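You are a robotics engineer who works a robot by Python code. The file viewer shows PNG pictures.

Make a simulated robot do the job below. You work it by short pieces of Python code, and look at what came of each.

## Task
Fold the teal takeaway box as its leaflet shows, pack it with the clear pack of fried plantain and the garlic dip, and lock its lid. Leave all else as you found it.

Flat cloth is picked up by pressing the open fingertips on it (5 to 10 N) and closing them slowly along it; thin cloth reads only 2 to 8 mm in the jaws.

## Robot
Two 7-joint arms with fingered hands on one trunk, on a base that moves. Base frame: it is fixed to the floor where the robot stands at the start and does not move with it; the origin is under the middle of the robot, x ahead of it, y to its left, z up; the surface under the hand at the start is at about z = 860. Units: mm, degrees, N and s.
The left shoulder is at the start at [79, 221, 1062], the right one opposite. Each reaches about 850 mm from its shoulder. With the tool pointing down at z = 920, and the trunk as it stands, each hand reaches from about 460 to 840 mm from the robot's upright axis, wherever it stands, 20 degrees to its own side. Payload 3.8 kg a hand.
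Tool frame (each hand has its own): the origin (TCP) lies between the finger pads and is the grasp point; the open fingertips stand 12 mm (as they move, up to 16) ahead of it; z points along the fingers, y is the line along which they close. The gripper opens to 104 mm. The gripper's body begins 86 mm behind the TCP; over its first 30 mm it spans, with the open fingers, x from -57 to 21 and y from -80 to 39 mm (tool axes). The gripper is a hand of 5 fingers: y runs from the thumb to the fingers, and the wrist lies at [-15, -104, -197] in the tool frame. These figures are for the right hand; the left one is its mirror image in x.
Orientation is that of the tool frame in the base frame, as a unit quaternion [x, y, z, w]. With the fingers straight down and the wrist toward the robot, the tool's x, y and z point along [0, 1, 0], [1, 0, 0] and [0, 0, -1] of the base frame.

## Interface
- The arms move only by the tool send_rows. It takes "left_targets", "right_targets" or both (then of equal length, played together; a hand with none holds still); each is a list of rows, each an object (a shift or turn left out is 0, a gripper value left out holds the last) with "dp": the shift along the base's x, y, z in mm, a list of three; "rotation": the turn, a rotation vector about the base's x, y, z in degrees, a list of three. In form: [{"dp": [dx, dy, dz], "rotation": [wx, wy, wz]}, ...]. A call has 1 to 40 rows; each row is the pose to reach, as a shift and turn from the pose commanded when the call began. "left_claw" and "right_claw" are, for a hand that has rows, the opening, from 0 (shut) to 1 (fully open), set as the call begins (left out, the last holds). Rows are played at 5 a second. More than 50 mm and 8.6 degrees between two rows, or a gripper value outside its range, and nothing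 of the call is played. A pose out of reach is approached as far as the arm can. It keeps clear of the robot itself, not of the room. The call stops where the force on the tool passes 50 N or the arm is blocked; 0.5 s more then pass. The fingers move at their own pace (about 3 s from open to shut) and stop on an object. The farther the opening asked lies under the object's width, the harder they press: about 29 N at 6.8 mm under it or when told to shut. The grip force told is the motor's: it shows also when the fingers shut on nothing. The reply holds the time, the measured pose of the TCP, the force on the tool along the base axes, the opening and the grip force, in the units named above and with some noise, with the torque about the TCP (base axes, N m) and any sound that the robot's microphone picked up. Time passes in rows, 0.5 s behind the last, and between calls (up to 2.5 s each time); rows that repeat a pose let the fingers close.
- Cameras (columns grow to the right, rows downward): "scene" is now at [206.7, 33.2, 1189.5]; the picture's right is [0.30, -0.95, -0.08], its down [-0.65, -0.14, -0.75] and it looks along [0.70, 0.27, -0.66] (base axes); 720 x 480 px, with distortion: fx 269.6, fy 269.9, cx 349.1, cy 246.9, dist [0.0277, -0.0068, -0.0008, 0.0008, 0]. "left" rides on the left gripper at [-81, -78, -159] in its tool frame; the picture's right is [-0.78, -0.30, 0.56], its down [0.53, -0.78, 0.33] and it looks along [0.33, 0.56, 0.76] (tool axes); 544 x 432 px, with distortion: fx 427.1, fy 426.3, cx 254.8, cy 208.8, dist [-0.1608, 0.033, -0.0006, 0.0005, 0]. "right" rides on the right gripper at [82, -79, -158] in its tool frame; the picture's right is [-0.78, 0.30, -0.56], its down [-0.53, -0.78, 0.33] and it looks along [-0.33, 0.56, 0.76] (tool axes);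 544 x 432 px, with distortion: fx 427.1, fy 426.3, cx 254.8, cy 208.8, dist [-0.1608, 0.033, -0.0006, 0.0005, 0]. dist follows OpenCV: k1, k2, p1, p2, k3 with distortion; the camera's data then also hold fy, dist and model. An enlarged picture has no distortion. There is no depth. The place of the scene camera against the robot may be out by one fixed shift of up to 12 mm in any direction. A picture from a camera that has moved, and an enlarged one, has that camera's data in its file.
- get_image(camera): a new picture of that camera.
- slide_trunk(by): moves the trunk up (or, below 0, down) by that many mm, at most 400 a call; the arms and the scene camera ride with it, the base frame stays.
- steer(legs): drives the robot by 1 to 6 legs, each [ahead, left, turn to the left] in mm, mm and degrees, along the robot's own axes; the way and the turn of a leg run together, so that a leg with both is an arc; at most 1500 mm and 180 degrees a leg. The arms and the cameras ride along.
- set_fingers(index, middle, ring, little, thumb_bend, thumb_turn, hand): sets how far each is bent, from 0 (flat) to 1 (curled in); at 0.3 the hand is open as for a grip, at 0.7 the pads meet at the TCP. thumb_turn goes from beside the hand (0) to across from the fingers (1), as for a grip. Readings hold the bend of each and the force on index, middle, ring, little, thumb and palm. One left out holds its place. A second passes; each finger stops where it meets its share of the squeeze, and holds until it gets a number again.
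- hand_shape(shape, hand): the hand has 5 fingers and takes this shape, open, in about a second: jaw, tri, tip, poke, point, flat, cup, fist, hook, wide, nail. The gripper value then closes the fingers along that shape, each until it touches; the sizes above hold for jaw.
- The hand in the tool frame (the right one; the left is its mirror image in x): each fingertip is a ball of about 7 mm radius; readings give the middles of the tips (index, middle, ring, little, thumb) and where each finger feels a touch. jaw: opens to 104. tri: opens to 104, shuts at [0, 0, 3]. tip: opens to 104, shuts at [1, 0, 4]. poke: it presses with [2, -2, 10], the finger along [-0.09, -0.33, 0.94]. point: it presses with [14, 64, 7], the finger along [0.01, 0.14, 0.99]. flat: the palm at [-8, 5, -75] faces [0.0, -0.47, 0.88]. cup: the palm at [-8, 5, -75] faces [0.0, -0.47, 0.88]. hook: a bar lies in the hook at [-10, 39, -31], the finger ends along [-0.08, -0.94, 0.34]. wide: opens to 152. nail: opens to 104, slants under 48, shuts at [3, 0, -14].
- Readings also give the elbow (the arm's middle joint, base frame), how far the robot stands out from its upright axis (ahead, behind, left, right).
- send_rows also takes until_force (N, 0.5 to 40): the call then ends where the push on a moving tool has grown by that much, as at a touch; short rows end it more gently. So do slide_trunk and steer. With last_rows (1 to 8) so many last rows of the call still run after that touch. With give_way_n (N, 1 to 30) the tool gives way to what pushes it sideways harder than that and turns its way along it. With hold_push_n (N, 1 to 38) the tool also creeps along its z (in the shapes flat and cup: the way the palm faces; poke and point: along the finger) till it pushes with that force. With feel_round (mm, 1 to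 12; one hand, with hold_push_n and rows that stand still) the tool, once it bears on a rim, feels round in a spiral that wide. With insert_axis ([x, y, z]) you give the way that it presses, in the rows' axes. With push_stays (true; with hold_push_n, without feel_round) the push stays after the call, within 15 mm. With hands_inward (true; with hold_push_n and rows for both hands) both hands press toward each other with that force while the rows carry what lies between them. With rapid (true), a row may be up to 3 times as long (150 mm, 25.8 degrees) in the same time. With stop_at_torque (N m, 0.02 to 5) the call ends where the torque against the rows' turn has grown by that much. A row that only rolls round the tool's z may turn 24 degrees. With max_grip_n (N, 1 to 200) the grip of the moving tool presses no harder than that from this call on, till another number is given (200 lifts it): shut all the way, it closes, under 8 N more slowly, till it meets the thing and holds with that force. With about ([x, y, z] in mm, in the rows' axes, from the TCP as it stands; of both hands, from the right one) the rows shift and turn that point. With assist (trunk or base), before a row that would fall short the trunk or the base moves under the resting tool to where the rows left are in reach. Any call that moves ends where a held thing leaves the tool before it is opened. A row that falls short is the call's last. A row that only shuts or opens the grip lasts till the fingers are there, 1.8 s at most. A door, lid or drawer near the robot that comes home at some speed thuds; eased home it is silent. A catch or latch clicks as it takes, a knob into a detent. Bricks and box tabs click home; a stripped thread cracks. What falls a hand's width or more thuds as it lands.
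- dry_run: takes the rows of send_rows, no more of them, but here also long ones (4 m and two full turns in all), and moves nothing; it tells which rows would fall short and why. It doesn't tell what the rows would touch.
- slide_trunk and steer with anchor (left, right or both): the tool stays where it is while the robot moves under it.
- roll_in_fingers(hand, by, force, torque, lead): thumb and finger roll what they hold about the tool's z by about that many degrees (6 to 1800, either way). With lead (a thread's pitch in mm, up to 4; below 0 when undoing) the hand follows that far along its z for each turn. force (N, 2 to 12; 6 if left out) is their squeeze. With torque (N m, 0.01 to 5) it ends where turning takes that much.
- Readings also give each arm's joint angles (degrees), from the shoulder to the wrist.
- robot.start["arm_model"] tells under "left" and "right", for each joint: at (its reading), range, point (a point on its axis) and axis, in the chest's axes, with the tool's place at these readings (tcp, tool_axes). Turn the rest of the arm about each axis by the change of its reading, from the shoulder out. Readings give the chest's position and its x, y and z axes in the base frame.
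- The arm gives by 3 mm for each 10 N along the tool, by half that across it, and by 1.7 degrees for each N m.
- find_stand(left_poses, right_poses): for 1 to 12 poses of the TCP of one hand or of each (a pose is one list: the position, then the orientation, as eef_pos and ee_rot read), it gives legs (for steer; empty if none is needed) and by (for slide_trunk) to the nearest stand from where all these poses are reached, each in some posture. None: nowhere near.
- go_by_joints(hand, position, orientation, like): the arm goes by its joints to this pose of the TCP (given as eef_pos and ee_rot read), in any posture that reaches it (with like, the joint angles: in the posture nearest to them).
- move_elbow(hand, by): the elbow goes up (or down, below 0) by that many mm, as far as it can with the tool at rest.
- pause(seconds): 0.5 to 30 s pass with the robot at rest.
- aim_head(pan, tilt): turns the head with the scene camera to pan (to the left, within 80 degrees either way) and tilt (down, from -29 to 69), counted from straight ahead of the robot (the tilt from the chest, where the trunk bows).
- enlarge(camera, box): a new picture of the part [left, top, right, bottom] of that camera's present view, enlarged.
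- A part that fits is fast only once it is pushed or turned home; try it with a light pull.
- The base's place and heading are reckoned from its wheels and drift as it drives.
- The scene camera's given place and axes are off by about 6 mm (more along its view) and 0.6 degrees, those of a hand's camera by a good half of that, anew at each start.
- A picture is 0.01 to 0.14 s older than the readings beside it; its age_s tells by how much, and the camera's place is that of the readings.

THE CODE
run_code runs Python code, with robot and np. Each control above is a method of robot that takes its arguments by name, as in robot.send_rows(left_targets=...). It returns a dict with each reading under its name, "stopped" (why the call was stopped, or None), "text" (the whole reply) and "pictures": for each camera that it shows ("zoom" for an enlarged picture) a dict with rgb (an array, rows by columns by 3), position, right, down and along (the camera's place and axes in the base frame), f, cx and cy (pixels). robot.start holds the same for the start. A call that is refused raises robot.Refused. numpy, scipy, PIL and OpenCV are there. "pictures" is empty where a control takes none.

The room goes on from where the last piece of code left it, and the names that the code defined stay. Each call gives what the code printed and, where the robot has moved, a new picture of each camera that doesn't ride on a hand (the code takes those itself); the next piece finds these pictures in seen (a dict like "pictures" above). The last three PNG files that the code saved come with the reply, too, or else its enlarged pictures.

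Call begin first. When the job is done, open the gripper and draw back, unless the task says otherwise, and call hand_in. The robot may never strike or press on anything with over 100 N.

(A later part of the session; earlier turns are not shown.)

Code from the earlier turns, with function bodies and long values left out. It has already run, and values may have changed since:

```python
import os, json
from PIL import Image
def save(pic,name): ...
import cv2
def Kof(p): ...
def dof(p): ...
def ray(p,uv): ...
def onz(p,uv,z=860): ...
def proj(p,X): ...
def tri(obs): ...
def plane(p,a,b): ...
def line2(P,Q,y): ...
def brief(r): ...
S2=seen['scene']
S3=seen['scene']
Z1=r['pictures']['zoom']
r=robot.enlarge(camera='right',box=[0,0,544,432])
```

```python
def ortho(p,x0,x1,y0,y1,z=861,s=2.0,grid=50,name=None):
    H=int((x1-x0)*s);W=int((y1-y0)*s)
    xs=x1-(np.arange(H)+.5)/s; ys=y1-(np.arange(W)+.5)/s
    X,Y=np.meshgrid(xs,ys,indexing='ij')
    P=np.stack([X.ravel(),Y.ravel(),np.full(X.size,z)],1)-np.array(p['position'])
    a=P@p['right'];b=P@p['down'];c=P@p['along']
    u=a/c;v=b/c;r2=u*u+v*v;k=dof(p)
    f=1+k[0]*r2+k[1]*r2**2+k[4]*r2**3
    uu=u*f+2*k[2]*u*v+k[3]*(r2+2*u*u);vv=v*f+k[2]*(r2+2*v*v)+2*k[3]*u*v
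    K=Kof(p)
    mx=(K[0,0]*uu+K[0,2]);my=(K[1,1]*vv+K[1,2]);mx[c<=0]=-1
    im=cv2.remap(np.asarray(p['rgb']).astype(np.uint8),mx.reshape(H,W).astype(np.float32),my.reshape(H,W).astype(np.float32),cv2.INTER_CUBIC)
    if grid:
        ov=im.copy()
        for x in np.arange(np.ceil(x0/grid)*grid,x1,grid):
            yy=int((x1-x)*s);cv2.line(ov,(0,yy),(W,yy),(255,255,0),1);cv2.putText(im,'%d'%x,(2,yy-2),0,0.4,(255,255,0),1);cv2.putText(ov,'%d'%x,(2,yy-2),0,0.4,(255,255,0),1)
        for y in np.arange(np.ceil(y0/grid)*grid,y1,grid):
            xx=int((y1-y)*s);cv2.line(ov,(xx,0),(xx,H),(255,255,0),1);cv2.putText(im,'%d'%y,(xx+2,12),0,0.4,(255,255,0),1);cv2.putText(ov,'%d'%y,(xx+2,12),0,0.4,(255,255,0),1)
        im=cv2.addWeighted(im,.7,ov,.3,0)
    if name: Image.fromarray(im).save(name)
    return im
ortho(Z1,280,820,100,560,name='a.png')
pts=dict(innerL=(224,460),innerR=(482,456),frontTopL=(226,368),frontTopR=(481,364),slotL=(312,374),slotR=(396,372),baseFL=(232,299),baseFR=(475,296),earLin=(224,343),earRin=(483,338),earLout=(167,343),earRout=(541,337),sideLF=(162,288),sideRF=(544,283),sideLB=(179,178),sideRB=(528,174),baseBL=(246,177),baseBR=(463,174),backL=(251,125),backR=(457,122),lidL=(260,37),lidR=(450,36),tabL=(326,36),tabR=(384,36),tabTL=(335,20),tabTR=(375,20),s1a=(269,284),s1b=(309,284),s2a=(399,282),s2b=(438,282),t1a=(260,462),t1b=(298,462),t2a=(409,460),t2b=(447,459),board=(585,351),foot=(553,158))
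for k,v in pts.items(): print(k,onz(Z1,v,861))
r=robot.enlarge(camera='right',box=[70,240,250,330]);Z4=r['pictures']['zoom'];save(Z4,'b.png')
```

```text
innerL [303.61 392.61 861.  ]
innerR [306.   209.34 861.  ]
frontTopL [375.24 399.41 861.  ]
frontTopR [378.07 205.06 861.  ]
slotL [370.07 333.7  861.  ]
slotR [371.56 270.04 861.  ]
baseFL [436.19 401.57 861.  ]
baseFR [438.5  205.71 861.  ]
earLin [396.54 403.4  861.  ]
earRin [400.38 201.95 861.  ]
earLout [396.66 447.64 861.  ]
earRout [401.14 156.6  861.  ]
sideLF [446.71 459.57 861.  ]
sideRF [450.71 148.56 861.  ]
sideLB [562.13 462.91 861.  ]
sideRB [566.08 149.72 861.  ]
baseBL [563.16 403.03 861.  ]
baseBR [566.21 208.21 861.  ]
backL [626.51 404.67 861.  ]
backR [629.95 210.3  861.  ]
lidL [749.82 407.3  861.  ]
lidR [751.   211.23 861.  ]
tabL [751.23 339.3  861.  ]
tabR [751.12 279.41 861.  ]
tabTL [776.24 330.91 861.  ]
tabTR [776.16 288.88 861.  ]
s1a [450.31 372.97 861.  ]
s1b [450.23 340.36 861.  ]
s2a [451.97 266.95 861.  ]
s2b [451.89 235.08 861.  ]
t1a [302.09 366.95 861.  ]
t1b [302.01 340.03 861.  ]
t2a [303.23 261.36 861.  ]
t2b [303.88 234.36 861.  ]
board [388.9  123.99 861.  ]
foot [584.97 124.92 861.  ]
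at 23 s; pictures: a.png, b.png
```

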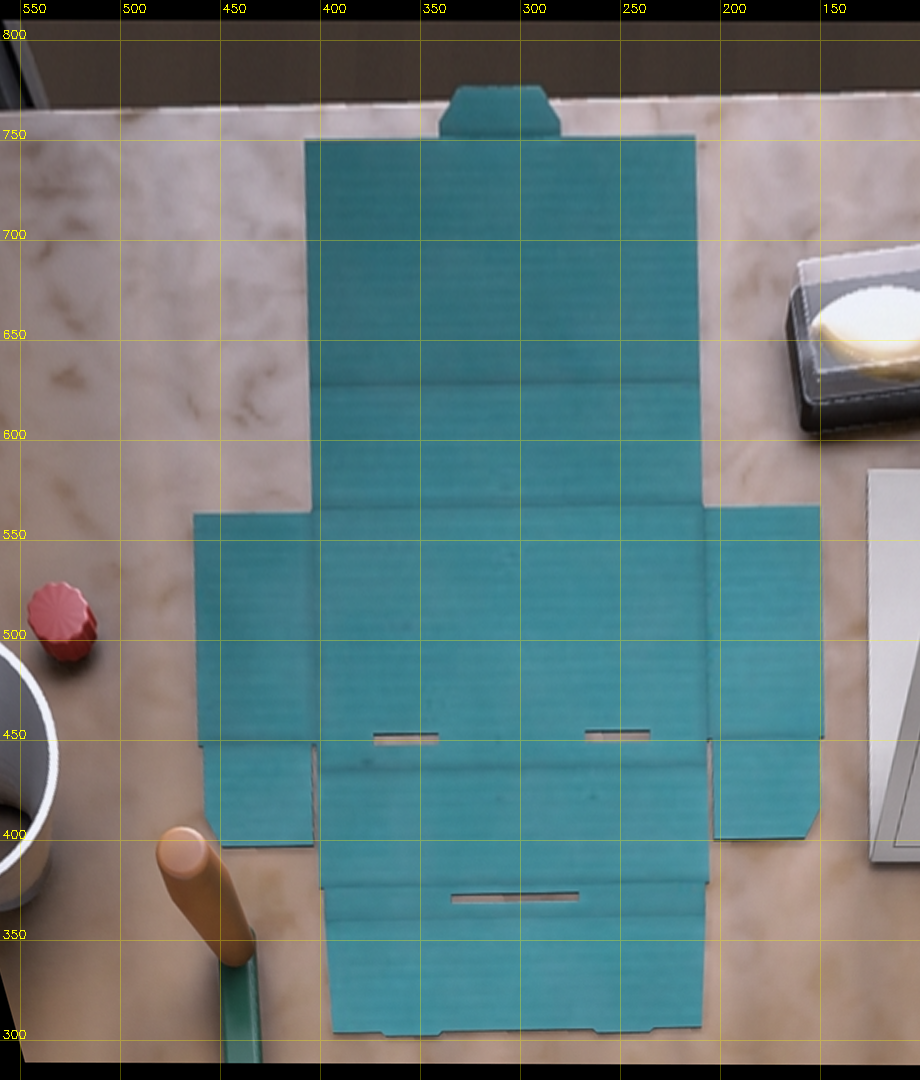

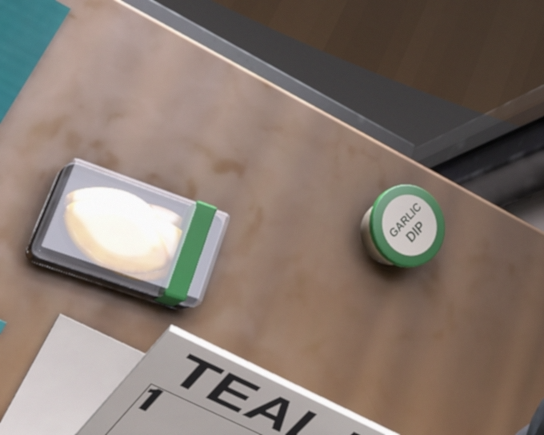

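```python
lib=r'''
import numpy as np, cv2
from PIL import Image
from scipy.spatial.transform import Rotation as Rot, Slerp
AM=robot.start['arm_model']
def fk(hand,q):
    m=AM[hand];T=np.eye(4);pts=[]
    for i in range(7):
        a=np.array(m['axis'][i]);a=a/np.linalg.norm(a);p=np.array(m['point'][i])
        pts.append(T[:3,:3]@p+T[:3,3])
        R=Rot.from_rotvec(a*np.radians(q[i]-m['at'][i])).as_matrix()
        M=np.eye(4);M[:3,:3]=R;M[:3,3]=p-R@p;T=T@M
    return T[:3,:3]@np.array(m['tcp'])+T[:3,3],T[:3,:3]@np.array(m['tool_axes']).T,np.array(pts)
def unit(v):
    v=np.array(v,float);return v/np.linalg.norm(v)
def Rzy(z,y):
    z=unit(z);y=np.array(y,float);y=unit(y-z*(y@z));return np.stack([np.cross(y,z),y,z],1)
def RV(v): return Rot.from_rotvec(np.radians(np.array(v,float))).as_matrix()
DOWN=Rzy([0,0,-1],[1,0,0])
def Q(R): return [float(x) for x in Rot.from_matrix(R).as_quat()]
last={}
def upd(r):
    last.update({k:v for k,v in r.items() if k not in('pictures',)}); return r
def pose(h,r=None):
    r=r or last
    return np.array(r[h+'_eef_pos'],float),Rot.from_quat(r[h+'_ee_rot']).as_matrix()
def tips(h,r=None):
    r=r or last
    p,R=pose(h,r);return np.array(r[h+'_fingertips'])@R.T+p
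'''
open('lib.py','w').write(lib);exec(lib)
rs=[upd(robot.pause(seconds=0.5)) for i in range(6)]
for h in ('left','right'):
    print(np.array([r[h+'_eef_pos'] for r in rs]))
    r=rs[-1];p,R,pts=fk(h,r[h+'_joint angles']);C=np.array(r['chest axes']).T;c=np.array(r['chest position'])
    print('fk',C@p+c);print(pts@C.T+c)
print(robot.dry_run(left_targets=[{}],right_targets=[{}])['text'])
print(open('now.json').read()[:300])
```

```text
[[ 390.7  522.7 1276.3]
 [ 390.8  522.5 1276.4]
 [ 390.8  522.7 1276.4]
 [ 390.8  522.8 1276.3]
 [ 390.8  522.8 1276.4]
 [ 390.8  522.8 1276.4]]
fk [ 389.87  523.56 1276.51]
[[ -20.4   427.12 1359.79]
 [ -20.26  496.12 1359.79]
 [  16.03  567.98 1325.18]
 [ 125.31  730.62 1259.8 ]
 [ 193.55  680.35 1328.38]
 [ 286.18  539.08 1474.05]
 [ 319.17  538.92 1429.99]]
[[ 485.   157.5 1458.4]
 [ 485.1  157.1 1458.3]
 [ 485.1  157.4 1458.3]
 [ 485.1  157.5 1458.4]
 [ 485.1  157.5 1458.4]
 [ 485.   157.5 1458.4]]
fk [ 483.    157.38 1458.1 ]
[[ -21.    122.92 1359.79]
 [ -21.14   53.92 1359.79]
 [  46.2     7.08 1390.71]
 [ 213.49  -78.26 1476.77]
 [ 280.92  -20.22 1539.76]
 [ 379.23  143.03 1655.75]
 [ 412.17  142.85 1611.65]]
every row is in reach
left fingertips at the last pose, as now bent (base frame): [[449.0, 517.0, 1273.0], [450.0, 534.0, 1272.0], [451.0, 551.0, 1276.0], [448.0, 566.0, 1295.0], [332.0, 524.0, 1275.0]]
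right fingertips at the last pose, as now bent (base frame): [[542.0, 164.0, 1456.0], [543.0, 147.0, 1455.0], [543.0, 130.0, 1459.0], [541.0, 115.0, 1478.0], [425.0, 158.0, 1457.0]]
{"scene": "pics/039_scene"}
at 26 s; pictures: scene
```

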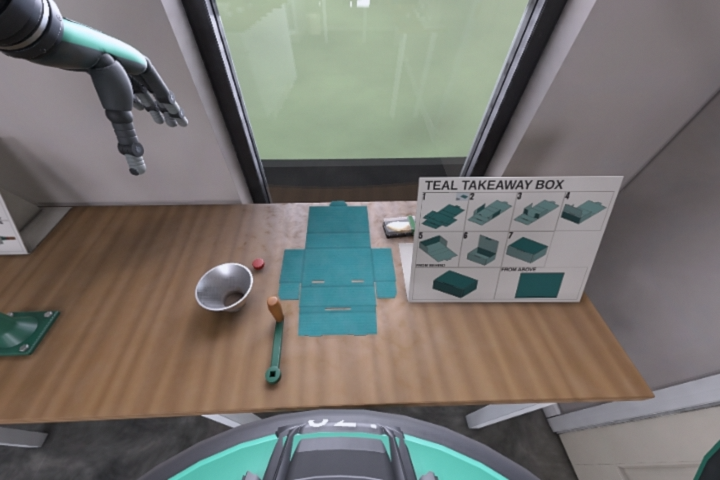

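```python
lib2=r'''
cmd={}
def sync(h=None):
    for k in ([h] if h else ['left','right']):
        p,R=pose(k);F=np.array(last[k+'_contact_force'],float)
        if np.linalg.norm(F)>1.5:
            z=R[:,2];Fa=z*(F@z);p=p-0.3*Fa-0.15*(F-Fa)
        cmd[k]=(p,R)
def interp(a,b,mm=25,deg=6,n=None):
    (p0,R0),(p1,R1)=a,b
    p0=np.array(p0,float);p1=np.array(p1,float)
    rv=Rot.from_matrix(R1@R0.T).as_rotvec()
    n=n or max(1,int(np.ceil(max(np.linalg.norm(p1-p0)/mm,np.degrees(np.linalg.norm(rv))/deg)-1e-6)))
    return [(p0+(p1-p0)*i/n,Rot.from_rotvec(rv*i/n).as_matrix()@R0) for i in range(1,n+1)]
def torows(h,poses):
    p0,R0=cmd[h]
    return [{'dp':[round(float(x),2) for x in np.array(p)-p0],'rotation':[round(float(x),3) for x in np.degrees(Rot.from_matrix(R@R0.T).as_rotvec())]} for p,R in poses]
SKIP=set(robot.start.keys())|{'text'}
def brief(r,hs=('left','right')):
    s='t=%.1f stop=%s'%(r['time'],r['stopped'])
    for h in hs:
        p,R=pose(h,r)
        s+='\n %s p=%s F=%s T=%s open=%s ff=%s'%(h[0].upper(),r[h+'_eef_pos'],r[h+'_contact_force'],r[h+'_torque'],r[h+'_opening'],r[h+'_finger forces'])
        if h in cmd: s+=' err=%s rot %.1f'%(np.round(p-cmd[h][0],1),np.degrees(Rot.from_matrix(R@cmd[h][1].T).magnitude()))
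    for k in r:
        if k not in SKIP and 'allow a turn' not in k: s+='\n  %s: %s'%(k,r[k])
    for l in r['text'].split('\n'):
        if l.split(':')[0] not in r and l.strip(): s+='\n  >> '+l
    print(s)
def play(left=None,right=None,quiet=False,**kw):
    P={k:list(v) for k,v in (('left',left),('right',right)) if v}
    n=max(len(v) for v in P.values())
    for k in P: P[k]+= [P[k][-1]]*(n-len(P[k]))
    for i in range(0,n,40):
        a={k+'_targets':torows(k,v[i:i+40]) for k,v in P.items()}
        r=upd(robot.send_rows(**a,**kw))
        if r['stopped'] or 'hold_push_n' in kw or 'give_way_n' in kw:
            for k in P: sync(k)
            if r['stopped']: break
        else:
            for k in P: cmd[k]=(np.array(P[k][i:i+40][-1][0],float),P[k][i:i+40][-1][1])
    if not quiet or r['stopped']: brief(r,list(P))
    return r
def path(h,*wps,mm=25,deg=6):
    out=[];a=cmd[h]
    for w in wps:
        if isinstance(w,tuple) and len(w)==2: b=(np.array(w[0],float),w[1])
        else: b=(np.array(w,float),a[1])
        out+=interp(a,b,mm,deg);a=b
    return out
def mv(h,*wps,mm=25,deg=6,**kw):
    return play(**{h:path(h,*wps,mm=mm,deg=deg)},**kw)
def rel(h,d,**kw): return mv(h,cmd[h][0]+np.array(d,float),**kw)
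def dry(h,*wps,mm=40,deg=8):
    ps=path(h,*wps,mm=mm,deg=deg)
    if len(ps)>40: ps=[ps[int(i)] for i in np.linspace(0,len(ps)-1,40)]
    t=robot.dry_run(**{h+'_targets':torows(h,ps)})['text']
    return '\n'.join(l for l in t.split('\n') if 'fingertips at' not in l)
def pic(c,name=None):
    p=robot.get_image(camera=c)['pictures'][c]
    if name: save(p,name)
    return p
def zoom(c,box,name=None):
    p=robot.enlarge(camera=c,box=[int(x) for x in box])['pictures']['zoom']
    if name: save(p,name)
    return p
def zoomat(c,X,w,name=None):
    p=pic(c);u,v=proj(p,X)[0];H,W=p['rgb'].shape[:2];h=w*H/W
    l=min(max(u-w/2,0),W-w);t=min(max(v-h/2,0),H-h)
    return zoom(c,[l,t,l+w,t+h],name)
def shape(h,s):
    return upd(robot.hand_shape(shape=s,hand=h))
def claw(h,v,n=1,**kw):
    return play(**{h:[cmd[h]]*n,h+'_claw':v},**kw)
def state():
    print('chest',last['chest position'],'pitch %.1f'%np.degrees(np.arcsin(-last['chest axes'][0][2])),'base',last['robot x, y, heading'],'travel',last['trunk travel left (down, up)'])
    for h in('left','right'): print(h,last[h+'_shape'],'q',last[h+'_joint angles'],'elbow',last[h+'_elbow'])
'''
open('lib2.py','w').write(lib2);exec(lib2)
sync()
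Rv=Rzy([0,0,-1],[0,-1,0])
print(dry('left',([380,360,1250],Rv)))
mv('left',([380,360,1250],Rv))
r=shape('left','nail'); print(r['left_fingertips'],r['left_bend'],r['left_opening'])
state()
z=zoomat('scene',cmd['left'][0]+[0,0,40],220,'a.png')
```

```text
every row is in reach
t=29.9 stop=None
 L p=[380.4, 359.5, 1251.1] F=[0.1, -0.3, 0.2] T=[-0.02, 0.02, 0.05] open=103.7 ff=[0.0, 0.0, 0.0, 0.1, 0.1, 0.0] err=[ 0.4 -0.5  1.1] rot 0.3
[[0.1, 58.2, 2.4], [9.0, -4.6, -42.7], [25.6, -7.1, -51.9], [36.5, -9.2, -55.0], [-0.2, -58.6, 1.8]] [0.31, 0.9, 0.93, 0.92, 0.33, 0.97] 97.5
chest [-59.9, 275.2, 1360.0] pitch 0.2 base [-28.6, 275.3, -0.5] travel [-430.0, 27.0]
left nail q [57.1, 32.9, -32.2, 105.1, 90.2, -100.3, -30.1] elbow [206.7, 641.3, 1244.5]
right jaw q [114.7, 32.2, -73.0, 82.6, -101.8, 98.8, -132.1] elbow [215.1, -76.4, 1476.3]
at 31 s; pictures: scene, a.png
```

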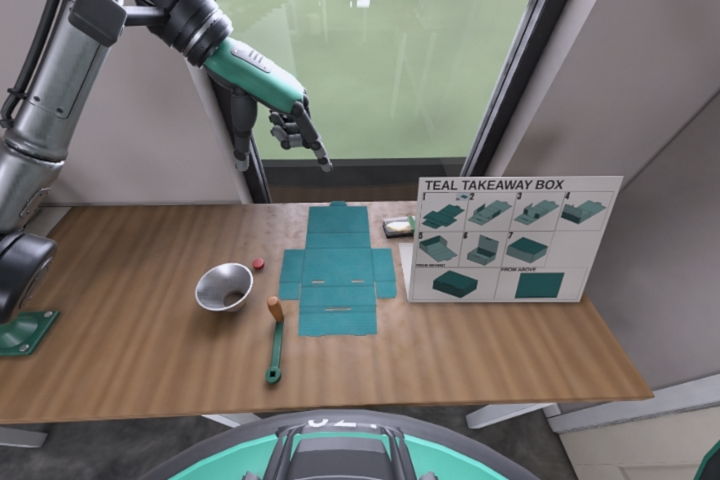

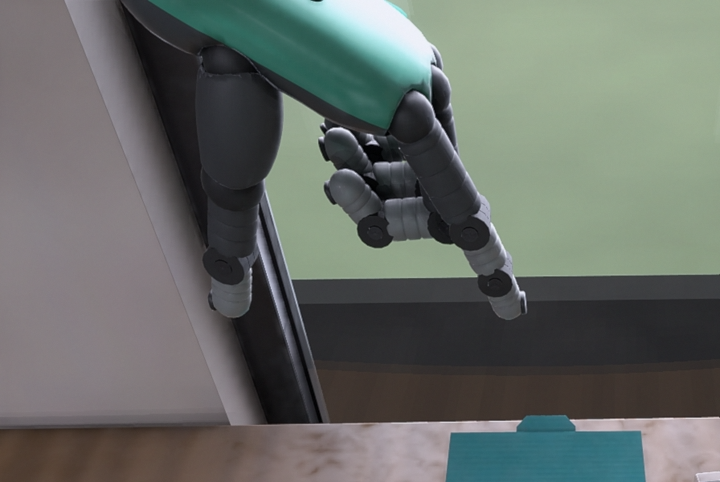

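```python
Rv=Rzy([-0.45,0,-0.89],[0,-1,0])
print(dry('left',([330,300,1290],Rv)))
mv('left',([330,300,1290],Rv))
ims=[]
for v in (0.6,0.45,0.3,0.15):
    r=claw('left',v,n=2,quiet=True); print(v,r['left_opening'],r['left_fingertips'][0],r['left_fingertips'][4],r['left_bend'])
    z=zoomat('scene',cmd['left'][0]+Rv@[0,0,-15],120); ims.append(z['rgb'])
Image.fromarray(np.vstack([np.hstack(ims[:2]),np.hstack(ims[2:])]).astype(np.uint8)).save('a.png')
```

```text
every row is in reach
t=34.4 stop=None
 L p=[329.3, 300.0, 1288.3] F=[0.1, 0.1, -0.3] T=[0.03, 0.02, -0.02] open=97.5 ff=[0.1, 0.1, 0.0, 0.0, 0.0, 0.0] err=[-0.7  0.  -1.7] rot 0.2
0.6 62.1 [0.3, 38.4, -3.4] [0.2, -38.9, -3.9] [0.49, 0.93, 0.95, 0.96, 0.38, 1.0]
0.45 46.2 [-1.1, 30.8, -13.3] [-0.2, -31.0, -15.0] [0.6, 0.93, 0.95, 0.96, 0.39, 1.0]
0.3 31.1 [-1.8, 22.7, -14.0] [-1.1, -23.4, -15.1] [0.7, 0.93, 0.95, 0.96, 0.5, 1.0]
0.15 14.5 [-2.9, 14.5, -13.7] [-3.0, -15.4, -15.1] [0.73, 0.93, 0.95, 0.96, 0.5, 1.0]
at 40 s; pictures: scene, a.png
```

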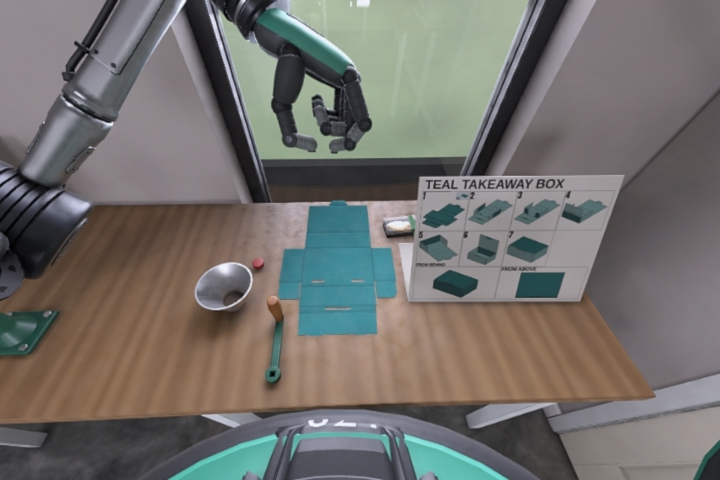

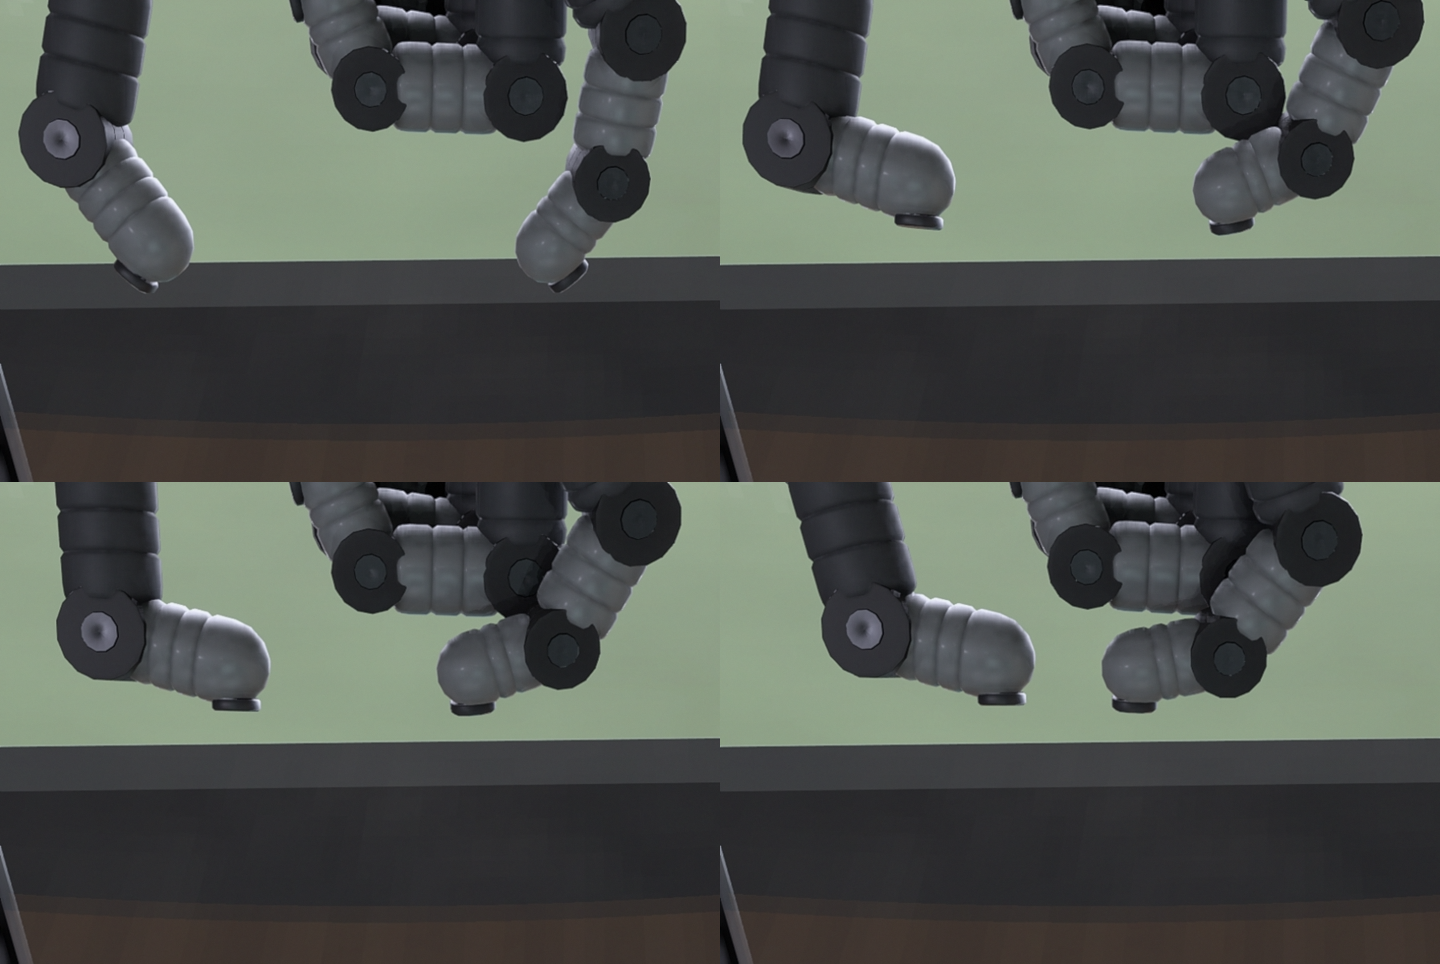

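```python
RL=Rzy([0,0,-1],[0,-1,0]); RR=Rzy([0,0,-1],[0,1,0])
mv('left',([400,520,1270],RL),quiet=True)
r=upd(robot.slide_trunk(by=-120)); sync(); brief(r); state()
RR45=Rzy([0,0,-1],[1,1,0])
print(dry('right',([380,250,1250],RR45),([440,300,1000],RR45),([480,305,870],RR45)))
print(dry('right',([380,250,1250],RR45),([440,300,1000],RR),([480,305,870],RR)))
print(dry('left',([500,500,1000],RL),([500,450,870],RL)))
```

```text
t=44.4 stop=None
 L p=[400.7, 521.1, 1151.2] F=[0.0, -0.7, 0.7] T=[0.01, 0.0, 0.01] open=15.5 ff=[0.0, 0.1, 0.0, 0.0, 0.0, 0.1] err=[0. 0. 0.] rot 0.0
 R p=[484.3, 157.7, 1339.1] F=[-1.0, 0.6, 0.3] T=[0.02, -0.04, 0.02] open=103.4 ff=[0.1, 0.1, 0.0, 0.1, 0.0, 0.0] err=[0. 0. 0.] rot 0.0
chest [-44.3, 275.2, 1240.1] pitch 3.2 base [-28.6, 275.3, -0.5] travel [-310.0, 147.0]
left nail q [56.7, 49.0, -19.4, 98.1, 101.5, -109.3, -46.1] elbow [174.7, 708.4, 1140.9]
right jaw q [116.6, 33.2, -69.9, 85.9, -102.5, 101.6, -130.6] elbow [228.3, -82.5, 1351.9]
every row is in reach
right hand would fall short: row 9, 10, 11, 12, 13, 14, 15, 16, 17 (row 9: joint 7 at its end (1 is at the shoulder); short by 8.0 mm and 2.0 degrees; another posture of the arm reaches the last pose; with assist the robot looks for a place from which the rows are in reach)
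every row is in reach
at 44 s; pictures: scene
```

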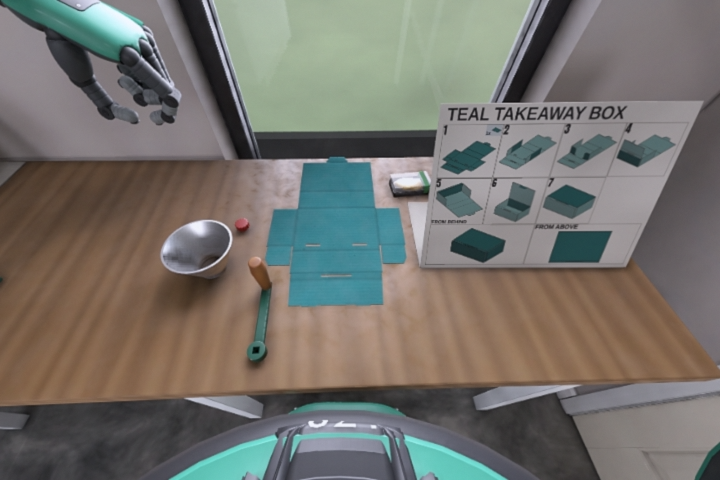

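```python
try:
    r=upd(robot.go_by_joints(hand='right',position=[400,130,1320],orientation=Q(RR),like=[75,35,-40,100,90,-100,-30]))
    sync('right');brief(r);state()
except robot.Refused as e: print('refused',e)
```

```text
t=49.9 stop=None
 L p=[401.8, 521.3, 1149.0] F=[0.0, 0.1, -0.6] T=[-0.03, -0.01, -0.01] open=15.5 ff=[0.1, 0.0, 0.1, 0.0, 0.0, 0.0] err=[ 1.1  0.2 -2.2] rot 0.0
 R p=[399.8, 129.4, 1320.4] F=[-0.4, 0.6, -0.6] T=[0.06, 0.03, -0.02] open=103.5 ff=[0.0, 0.0, 0.0, 0.0, 0.1, 0.0] err=[0. 0. 0.] rot 0.0
chest [-42.9, 275.2, 1237.5] pitch 3.4 base [-28.6, 275.3, -0.5] travel [-310.0, 147.0]
left nail q [56.7, 48.5, -18.7, 98.2, 101.2, -109.9, -45.7] elbow [175.5, 708.4, 1136.1]
right jaw q [122.6, 47.0, -82.9, 82.7, 134.9, -92.8, -40.3] elbow [186.9, -141.8, 1342.0]
at 50 s; pictures: scene
```

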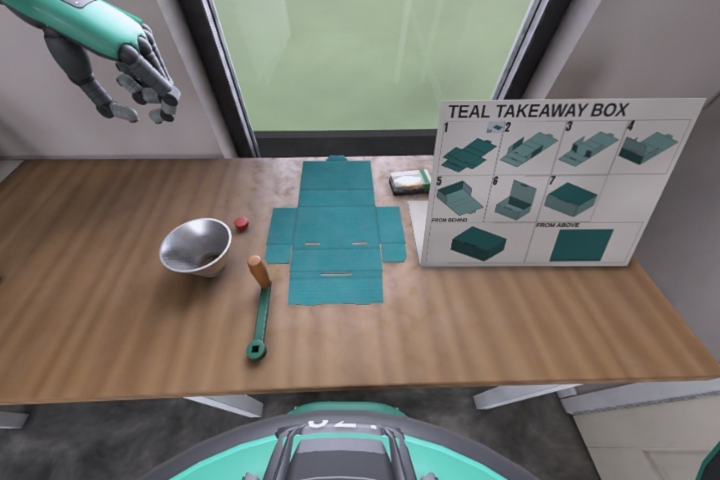

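```python
lib3=r'''
from scipy.optimize import least_squares
def chestT():
    return np.array(last['chest axes']).T,np.array(last['chest position'],float)
def ik(h,p,R,q0,w=0.02):
    C,c=chestT();pc=C.T@(np.array(p)-c);Rc=C.T@R
    rg=np.array(AM[h]['range']);q0=np.clip(np.array(q0,float),rg[:,0]+.01,rg[:,1]-.01)
    def f(q):
        a,B,_=fk(h,q)
        return np.r_[a-pc,3*np.degrees(Rot.from_matrix(B@Rc.T).as_rotvec()),w*(q-q0)]
    s=least_squares(f,q0,bounds=(rg[:,0],rg[:,1]))
    return s.x,np.linalg.norm(s.fun[:6])
def spheres(h,q,p=None,R=None):
    C,c=chestT();a,B,pts=fk(h,q);pts=pts@C.T+c
    if p is None: p=C@a+c;R=C@B
    m=np.array([1 if h=='right' else -1,1,1])
    S=[('cam',[82,-79,-158],32),('cam2',[60,-95,-190],25),('palm',[-15,-10,-100],42),('palm2',[-15,-45,-125],42),('wr',[-15,-75,-160],48),('wr2',[-15,-104,-197],48),('knuck',[-5,25,-75],25),('knuck2',[-38,25,-80],22),('thumb',[0,-48,-70],20)]
    out=[(n,p+R@(np.array(x)*m),r) for n,x,r in S]
    out.append(('j6',pts[5],52));out.append(('elbow',pts[3],68))
    for t in np.linspace(.15,.85,6): out.append(('fore',pts[4]*(1-t)+pts[5]*t,38))
    out.append(('fore0',pts[4],42))
    for t in np.linspace(.2,.8,3): out.append(('upper',pts[2]*(1-t)+pts[3]*t,50))
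    return out
OB=dict(board=dict(x0=389,x1=515,y1=126,y0=-302,z1=1142),crank=(345,441,14,960),bowl=(385,612,78,945),cap=(505,528,18,880))
def obdist(X):
    b=OB['board'];a=np.array([b['x0'],860.]);e=np.array([b['x1'],b['z1']])-a
    v=np.array([X[0],X[2]])-a;t=np.clip(v@e/(e@e),0,1);d2=np.linalg.norm(v-t*e)
    dy=max(X[1]-b['y1'],b['y0']-X[1],0)
    D={'board':np.hypot(d2,dy)-3,'table':np.hypot(max(X[2]-860,0),max(155-X[0],X[0]-770,0))}
    for k in ('crank','bowl','cap'):
        x,y,r,z=OB[k];D[k]=np.hypot(max(np.hypot(X[0]-x,X[1]-y)-r,0),max(X[2]-z,0))
    return D
def clear(h,poses,other=True,verbose=True):
    q=np.array(last[h+'_joint angles'],float);best={};emax=0
    o='left' if h=='right' else 'right';So=spheres(o,last[o+'_joint angles'],*pose(o))
    for i,(p,R) in enumerate(poses):
        q,e=ik(h,p,R,q);emax=max(emax,e)
        for n,X,r in spheres(h,q,np.array(p),R):
            D=obdist(X)
            if other: D['other']=min(np.linalg.norm(X-Y)-s for _,Y,s in So)
            for k,d in D.items():
                if k not in best or d-r<best[k][0]: best[k]=(d-r,n,i)
    if verbose: print(h,'ik err %.1f'%emax,'q',np.round(q),' '.join('%s:%.0f(%s@%d)'%(k,*v) for k,v in best.items() if v[0]<70))
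    return best
def chk(h,*wps):
    clear(h,path(h,*wps,mm=40,deg=10));print('  dry:',dry(h,*wps))
'''
open('lib3.py','w').write(lib3);exec(lib3)
w=[([350,230,1250],RR45),([400,290,1100],RR45),([490,300,900],RR45)]
chk('right',*w,([490,300,870],RR45))
```

```text
right ik err 0.0 q [  93.   23. -117.   87.   66.  -29.   37.] board:48(j6@16) table:60(knuck@16)
  dry: every row is in reach
at 50 s; pictures: scene
```

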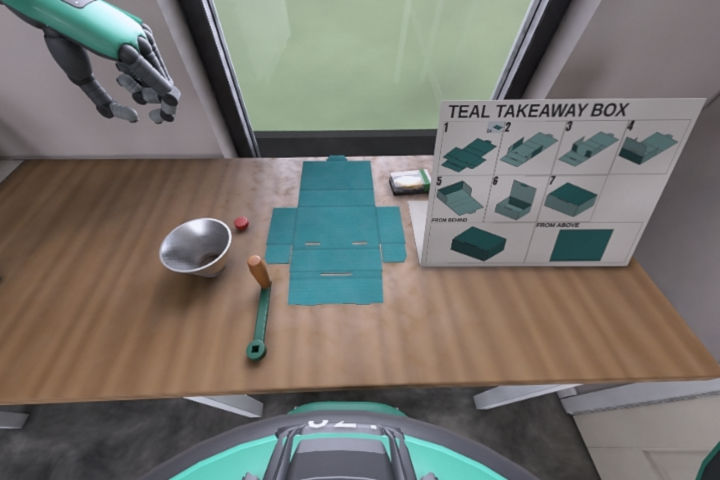

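```python
mv('right',*w,right_claw=0.4);state()
clear('right',[cmd['right']])
pR=pic('right','a.png'); print(tips('right'))
```

```text
t=55.2 stop=None
 R p=[491.5, 301.6, 897.8] F=[0.3, 0.2, 0.4] T=[-0.04, -0.01, 0.01] open=41.8 ff=[0.1, 0.1, 0.1, 0.0, 0.0, 0.1] err=[ 1.5  1.6 -2.2] rot 0.3
chest [-43.4, 275.4, 1240.8] pitch 3.2 base [-28.6, 275.3, -0.5] travel [-310.0, 147.0]
left nail q [56.1, 48.9, -19.1, 98.3, 101.2, -109.2, -46.2] elbow [172.8, 707.5, 1140.6]
right jaw q [96.9, 22.4, -118.8, 88.9, 71.0, -29.6, 36.5] elbow [275.0, -34.6, 1245.4]
right ik err 0.0 q [  97.   23. -119.   90.   70.  -30.   37.] board:54(j6@0)
[[506.48 325.49 893.43]
 [519.2  313.32 893.07]
 [531.45 303.06 896.82]
 [543.52 292.46 909.97]
 [471.75 281.17 894.89]]
at 55 s; pictures: scene, a.png
```

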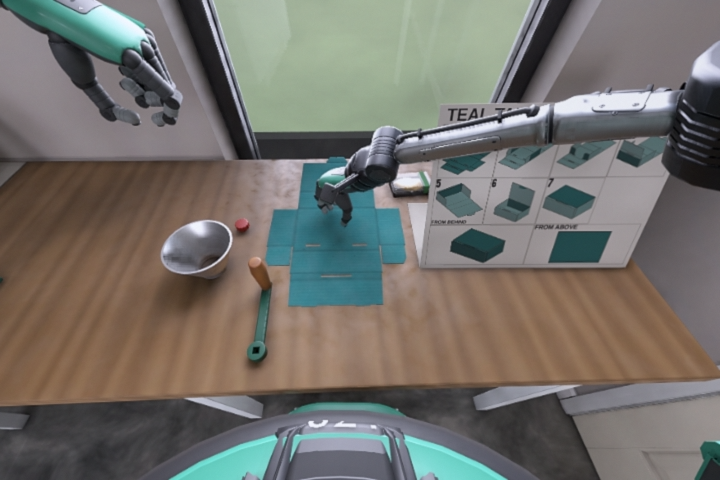

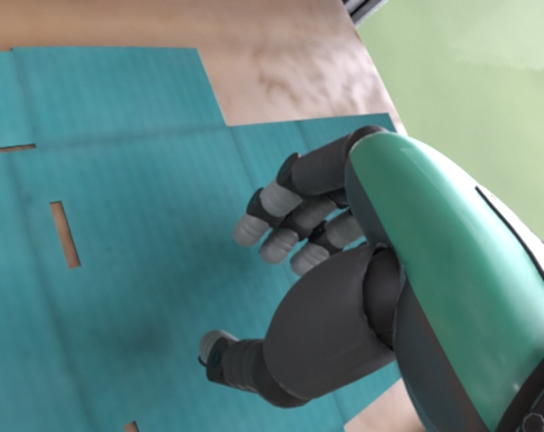

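```python
r=upd(robot.pause(seconds=1));brief(r,['right'])
r=mv('right',[490,300,880],quiet=True)
r=mv('right',[490,300,866],mm=1,until_force=2)
print(tips('right'))
r=upd(robot.pause(seconds=1));brief(r,['right']);print(tips('right'))
print(r['text'])
print(robot.dry_run(right_targets=[{}])['text'])
```

```text
t=56.2 stop=None
 R p=[491.2, 301.4, 897.7] F=[0.1, 0.3, -0.4] T=[-0.04, 0.01, -0.01] open=41.8 ff=[0.0, 0.1, 0.0, 0.1, 0.0, 0.0] err=[ 1.2  1.4 -2.3] rot 0.3
  left_mean force: [0.15, -0.37, 0.02]
  right_mean force: [0.09, -0.06, 0.15]
t=59.2 stop=stopped in row 9 (right hand): the force on the tool changed by as much as was asked; the commanded pose now lies on the row's line, as far along as the tool got
 R p=[489.4, 299.9, 874.2] F=[1.0, 0.1, 0.9] T=[-0.03, 0.01, -0.02] open=42.2 ff=[0.2, 0.3, 0.0, 0.1, 0.5, 0.0] err=[0. 0. 0.] rot 0.0
  right_touch: [None, [-7.2, 27.2, 12.1], None, None, [3.7, -32.2, 11.5]]
  stopped in row 9 (right hand): the force on the tool changed by as much as was asked; the commanded pose now lies on the row's line, as far along as the tool got
[[504.45 323.75 869.83]
 [517.14 311.55 869.51]
 [529.35 301.26 873.29]
 [541.38 290.63 886.47]
 [469.6  279.52 871.27]]
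t=60.2 stop=None
 R p=[489.3, 300.4, 874.5] F=[-1.8, 1.3, 1.6] T=[0.04, -0.03, 0.05] open=41.4 ff=[0.1, 1.9, 0.0, 0.0, 0.1, 0.0] err=[-0.1  0.5  0.3] rot 0.1
  left_mean force: [-0.09, -0.01, 0.16]
  right_mean force: [-0.5, -0.03, 1.0]
  right_touch: [None, [-7.9, 27.5, 12.2], None, None, None]
[[504.29 324.29 870.13]
 [517.01 312.12 869.81]
 [529.25 301.86 873.59]
 [541.3  291.27 886.77]
 [469.55 279.97 871.57]]
time: 60.2
left_eef_pos: [401.7, 521.3, 1148.9]
left_ee_rot: [1.0, 0.001, 0.0, -0.001]
left_contact_force: [0.0, 0.7, 0.6]
left_mean force: [-0.09, -0.01, 0.16]
left_torque: [0.01, 0.01, 0.01]
left_opening: 15.5
left_grip_force: 0.1
left_shape: nail
left_bend: [0.73, 0.93, 0.95, 0.96, 0.5, 1.0]
left_finger forces: [0.0, 0.0, 0.0, 0.1, 0.0, 0.1]
left_fingertips: [[-2.8, 15.0, -12.9], [8.8, -2.7, -46.8], [24.1, -6.8, -54.6], [35.7, -7.8, -62.5], [-3.4, -15.3, -14.7]]
left_joint angles: [56.1, 48.9, -19.1, 98.3, 101.2, -109.2, -46.2]
left_elbow: [172.8, 707.5, 1140.6]
right_eef_pos: [489.3, 300.4, 874.5]
right_ee_rot: [0.383, 0.924, -0.001, -0.001]
right_contact_force: [-1.8, 1.3, 1.6]
right_mean force: [-0.5, -0.03, 1.0]
right_torque: [0.04, -0.03, 0.05]
right_opening: 41.4
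right_grip_force: 0.1
right_shape: jaw
right_bend: [0.54, 0.54, 0.54, 0.54, 0.54, 1.0]
right_finger forces: [0.1, 1.9, 0.0, 0.0, 0.1, 0.0]
right_fingertips: [[6.3, 27.5, 4.3], [-11.3, 27.9, 4.6], [-27.2, 29.3, 0.8], [-43.2, 30.3, -12.4], [-0.5, -28.4, 3.0]]
right_touch: [-, [-7.9, 27.5, 12.2], -, -, -]
right_joint angles: [94.0, 21.8, -119.0, 87.1, 67.7, -28.3, 37.9]
right_elbow: [275.4, -31.0, 1228.8]
trunk travel left (down, up): [-312.0, 144.0]
robot x, y, heading: [-28.6, 275.3, -0.5]
stands out: [591.0, 345.0, 511.0, 382.0]
chest position: [-43.7, 275.4, 1240.4]
chest axes: [[0.9984, -0.0019, -0.0564], [0.0019, 1.0, -0.0001], [0.0564, 0.0, 0.9984]]
head pan, tilt: [-0.1, 50.1]
every row is in reach
right fingertips at the last pose, as now bent (base frame): [[506.0, 325.0, 869.0], [518.0, 313.0, 869.0], [530.0, 302.0, 873.0], [543.0, 292.0, 885.0], [470.0, 280.0, 870.0]]
at 60 s; pictures: scene
```

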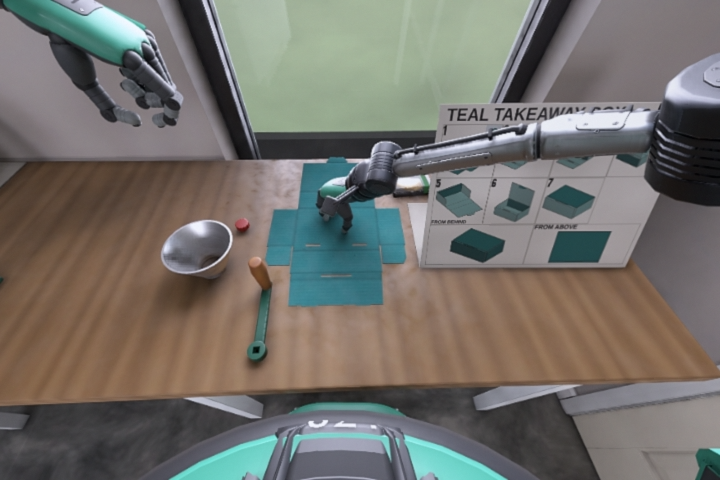

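```python
lib4=r'''
import re
def sync(h=None):
    for k in ([h] if h else ['left','right']):
        p,R=pose(k)
        if k in cmd and Rot.from_matrix(R@cmd[k][1].T).magnitude()<np.radians(0.7): R=cmd[k][1]
        t=robot.dry_run(**{k+'_targets':[{}]})['text']
        m=re.search(r'base frame\): (\[\[.*\]\])',t)
        T=np.array(json.loads(m.group(1)))
        cmd[k]=((T-np.array(last[k+'_fingertips'])@R.T).mean(0),R)
def wait(s=1.0,hs=('left','right'),show=True):
    r=upd(robot.pause(seconds=s))
    if show: brief(r,hs)
    return r
def fingers(h,**kw):
    return upd(robot.set_fingers(hand=h,**kw))
'''
open('lib4.py','w').write(lib4);exec(lib4)
cmd['right']=(cmd['right'][0],RR45);sync();print(cmd['right'][0],cmd['left'][0])
rel('right',[0,0,-3],mm=1);wait(1,['right'])
for uv in [(197,48),(228,126),(12,49),(60,201),(79,266)]: print(uv,onz(pR,uv,862))
w=[([470,450,1000],RL),([470,450,900],RL)]
chk('left',*w)
```

```text
[490.42 300.89 873.26] [ 400.33  520.53 1150.09]
t=61.2 stop=None
 R p=[491.3, 299.4, 873.9] F=[0.7, 0.2, 8.2] T=[-0.07, 0.04, -0.06] open=42.3 ff=[0.1, 3.1, 0.1, 0.0, 4.7, 0.1] err=[ 0.9 -1.5  3.6] rot 0.3
  right_touch: [None, [-7.7, 26.2, 12.1], None, None, [3.4, -33.0, 12.7]]
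t=62.2 stop=None
 R p=[491.2, 299.8, 874.1] F=[-0.1, -0.1, 7.1] T=[0.13, -0.02, -0.05] open=41.2 ff=[6.4, 0.1, 0.0, 0.1, 1.4, 0.0] err=[ 0.8 -1.1  3.8] rot 0.3
  left_mean force: [0.19, 0.12, -0.06]
  right_mean force: [0.36, -0.25, 7.88]
  right_touch: [[9.3, 28.5, 12.0], None, None, None, [4.2, -32.2, 12.0]]
(197, 48) [535.24 454.6  862.  ]
(228, 126) [537.19 396.64 862.  ]
(12, 49) [421.29 449.73 862.  ]
(60, 201) [427.4  365.36 862.  ]
(79, 266) [427.85 333.8  862.  ]
left ik err 0.0 q [ 43.  35. -34.  80.  82. -85. -68.] bowl:49(thumb@7) other:69(knuck2@7)
  dry: every row is in reach
at 62 s; pictures: scene
```

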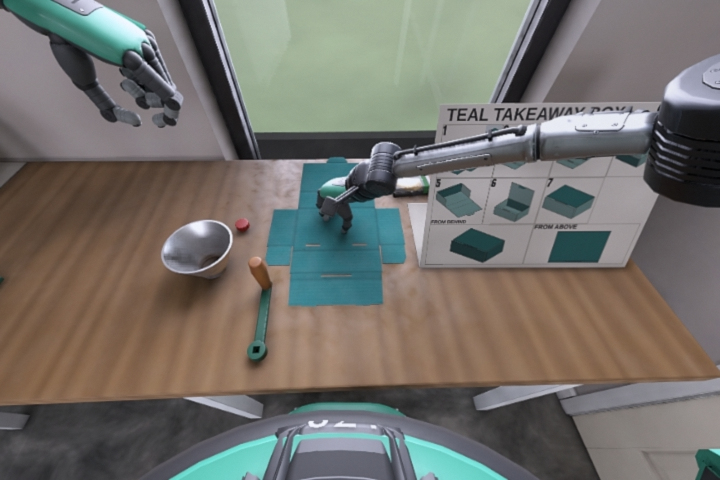

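```python
OB['board'].update(x0=368,x1=495,y1=126);OB['crank']=(325,435,16,965);OB['bowl']=(362,605,80,945);OB['cap']=(482,521,18,880)
def shot(c):
    r=upd(robot.pause(seconds=0.5))
    p=pic(c);p=dict(p);p['cam']=c
    if c!='scene': p['tool']=pose(c)
    p['head']=last['head pan, tilt'];p['chest']=chestT()
    return p
views=[]
rel('right',[0,0,40],quiet=True)
mv('left',([400,600,1200],RL),quiet=True)
def Ryaw(a,tilt=0,roll=0):
    # a: heading of tool y from base x; tilt>0 swings the fingers toward tool y
    R=RV([0,0,a])@DOWN
    return R@RV([-tilt,0,0])@RV([0,roll,0])
for p,R in [([470,270,960],Ryaw(45)),([420,260,980],Ryaw(10)),([430,330,1000],Ryaw(80)),([400,250,1100],Ryaw(45,-15)),([520,300,1020],Ryaw(60,-10))]:
    b=clear('right',path('right',(p,R),mm=40,deg=10))
    if min(v[0] for v in b.values())<20 or 'short' in dry('right',(p,R)): print('skip');continue
    mv('right',(p,R),quiet=True);views.append(shot('right'))
Image.fromarray(np.vstack([np.hstack([v['rgb'] for v in (views+views)[i:i+3]]) for i in (0,3)]).astype(np.uint8)).save('a.png')
```

```text
right ik err 0.0 q [ 104.   33. -116.  102.   74.  -35.   35.] board:45(wr@1)
right ik err 0.0 q [ 106.   32. -113.  118.   53.  -65.   89.] board:62(wr@0)
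right ik err 0.0 q [  97.   28. -101.   94.  105.  -45.  -20.] 
right ik err 0.0 q [ 121.   34. -108.  107.  102.  -62.   26.] 
right ik err 0.0 q [ 103.   18. -106.   73.  107.  -54.   -9.]
at 76 s; pictures: scene, a.png
```

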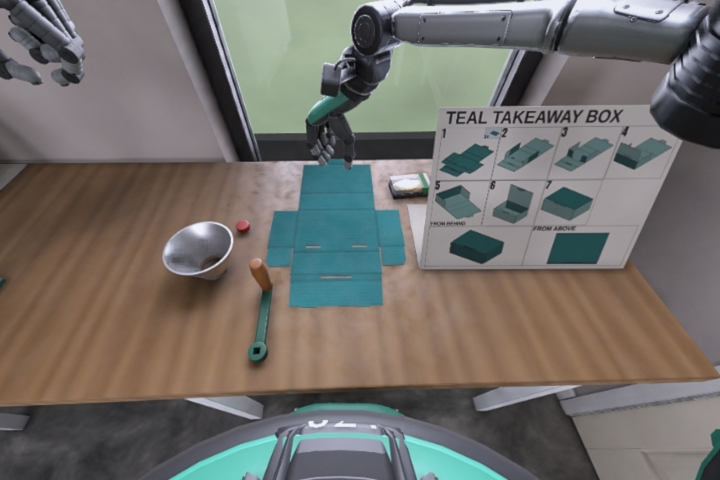

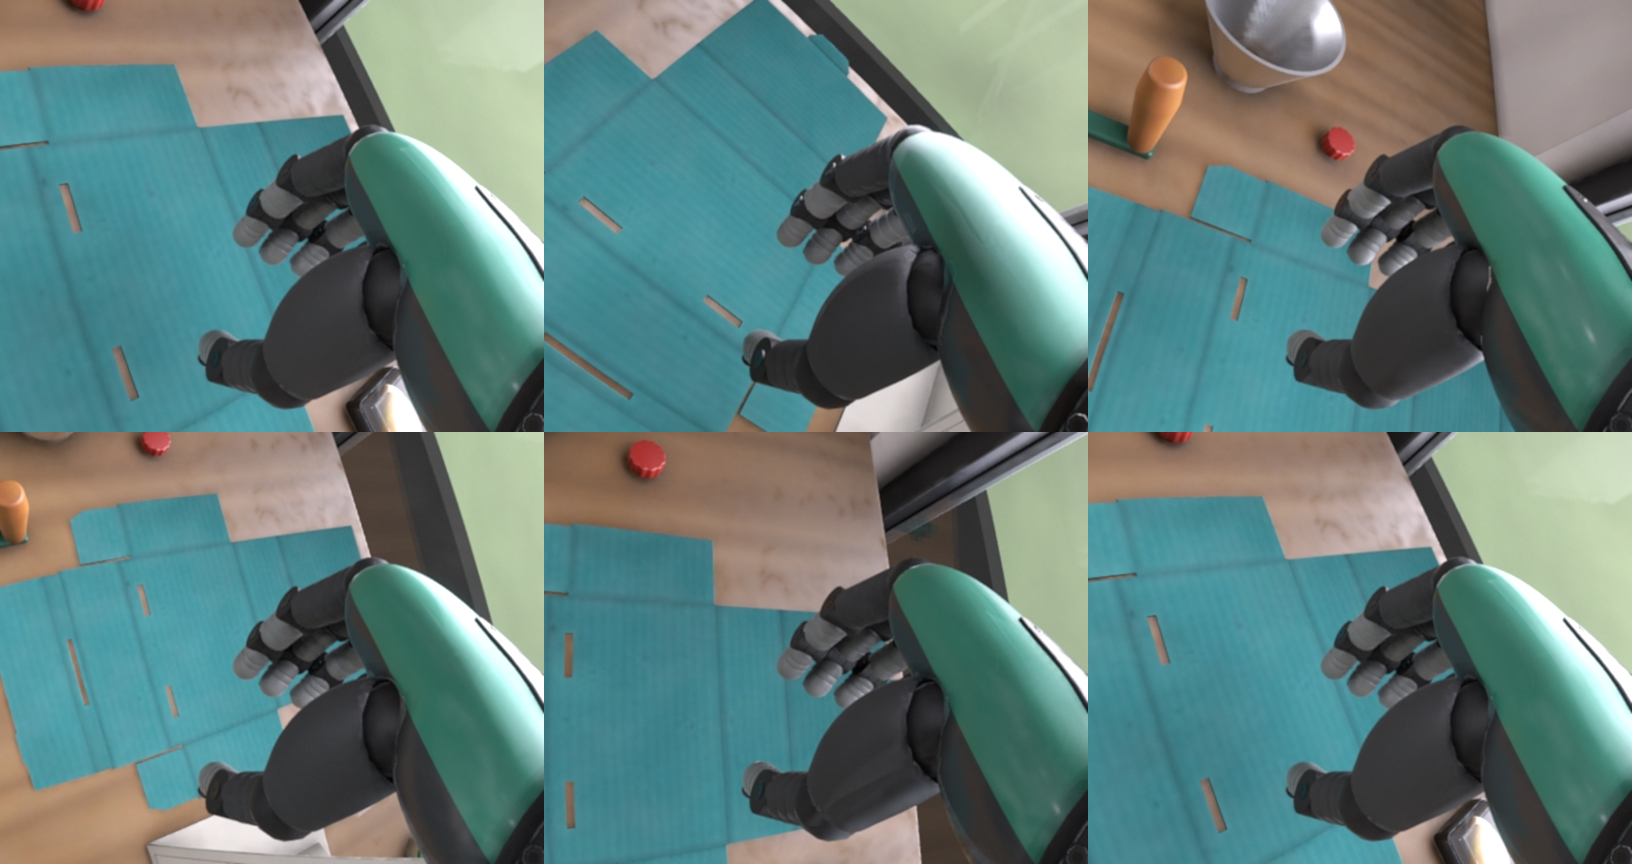

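```python
PARK_R=([330,90,1150],Ryaw(70))
chk('right',([400,250,1100],Ryaw(60)),PARK_R)
mv('right',([400,250,1100],Ryaw(60)),PARK_R,quiet=True)
vs=shot('scene');views.append(vs)
z=dict(zoom('scene',[235,150,445,310]));z.update(cam='scene',head=vs['head'],chest=vs['chest']);views.append(z)
n0=len(views)
for p,R in [([450,400,1100],Ryaw(-45,-15)),([450,340,970],Ryaw(-45)),([420,360,1000],Ryaw(-5)),([420,320,1000],Ryaw(-85)),([520,360,1020],Ryaw(-60,-10)),([470,450,950],Ryaw(-90))]:
    b=clear('left',path('left',(p,R),mm=40,deg=10))
    if min(v[0] for v in b.values())<20 or 'short' in dry('left',(p,R)): print('skip',dry('left',(p,R)));continue
    mv('left',(p,R),quiet=True);views.append(shot('left'))
vv=views[n0:]
Image.fromarray(np.vstack([np.hstack([v['rgb'] for v in (vv+vv)[i:i+3]]) for i in (0,3)]).astype(np.uint8)).save('a.png')
```

```text
right ik err 0.0 q [ 121.   80. -100.  126.  119.  -67.  -24.] 
  dry: every row is in reach
left ik err 0.0 q [ 74.  40. -52. 101.  76. -95.   8.] 
left ik err 0.0 q [ 57.  45. -60. 110.  59. -64.  13.] 
left ik err 0.0 q [ 56.  43. -59. 124.  36. -90.  61.] 
left ik err 0.0 q [ 60.  39. -56. 102.  87. -74. -33.] 
left ik err 0.0 q [ 73.  32. -62.  82.  78. -78. -16.] 
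left ik err 0.0 q [ 57.  46. -53.  84.  98. -78. -63.]
at 96 s; pictures: scene, a.png
```

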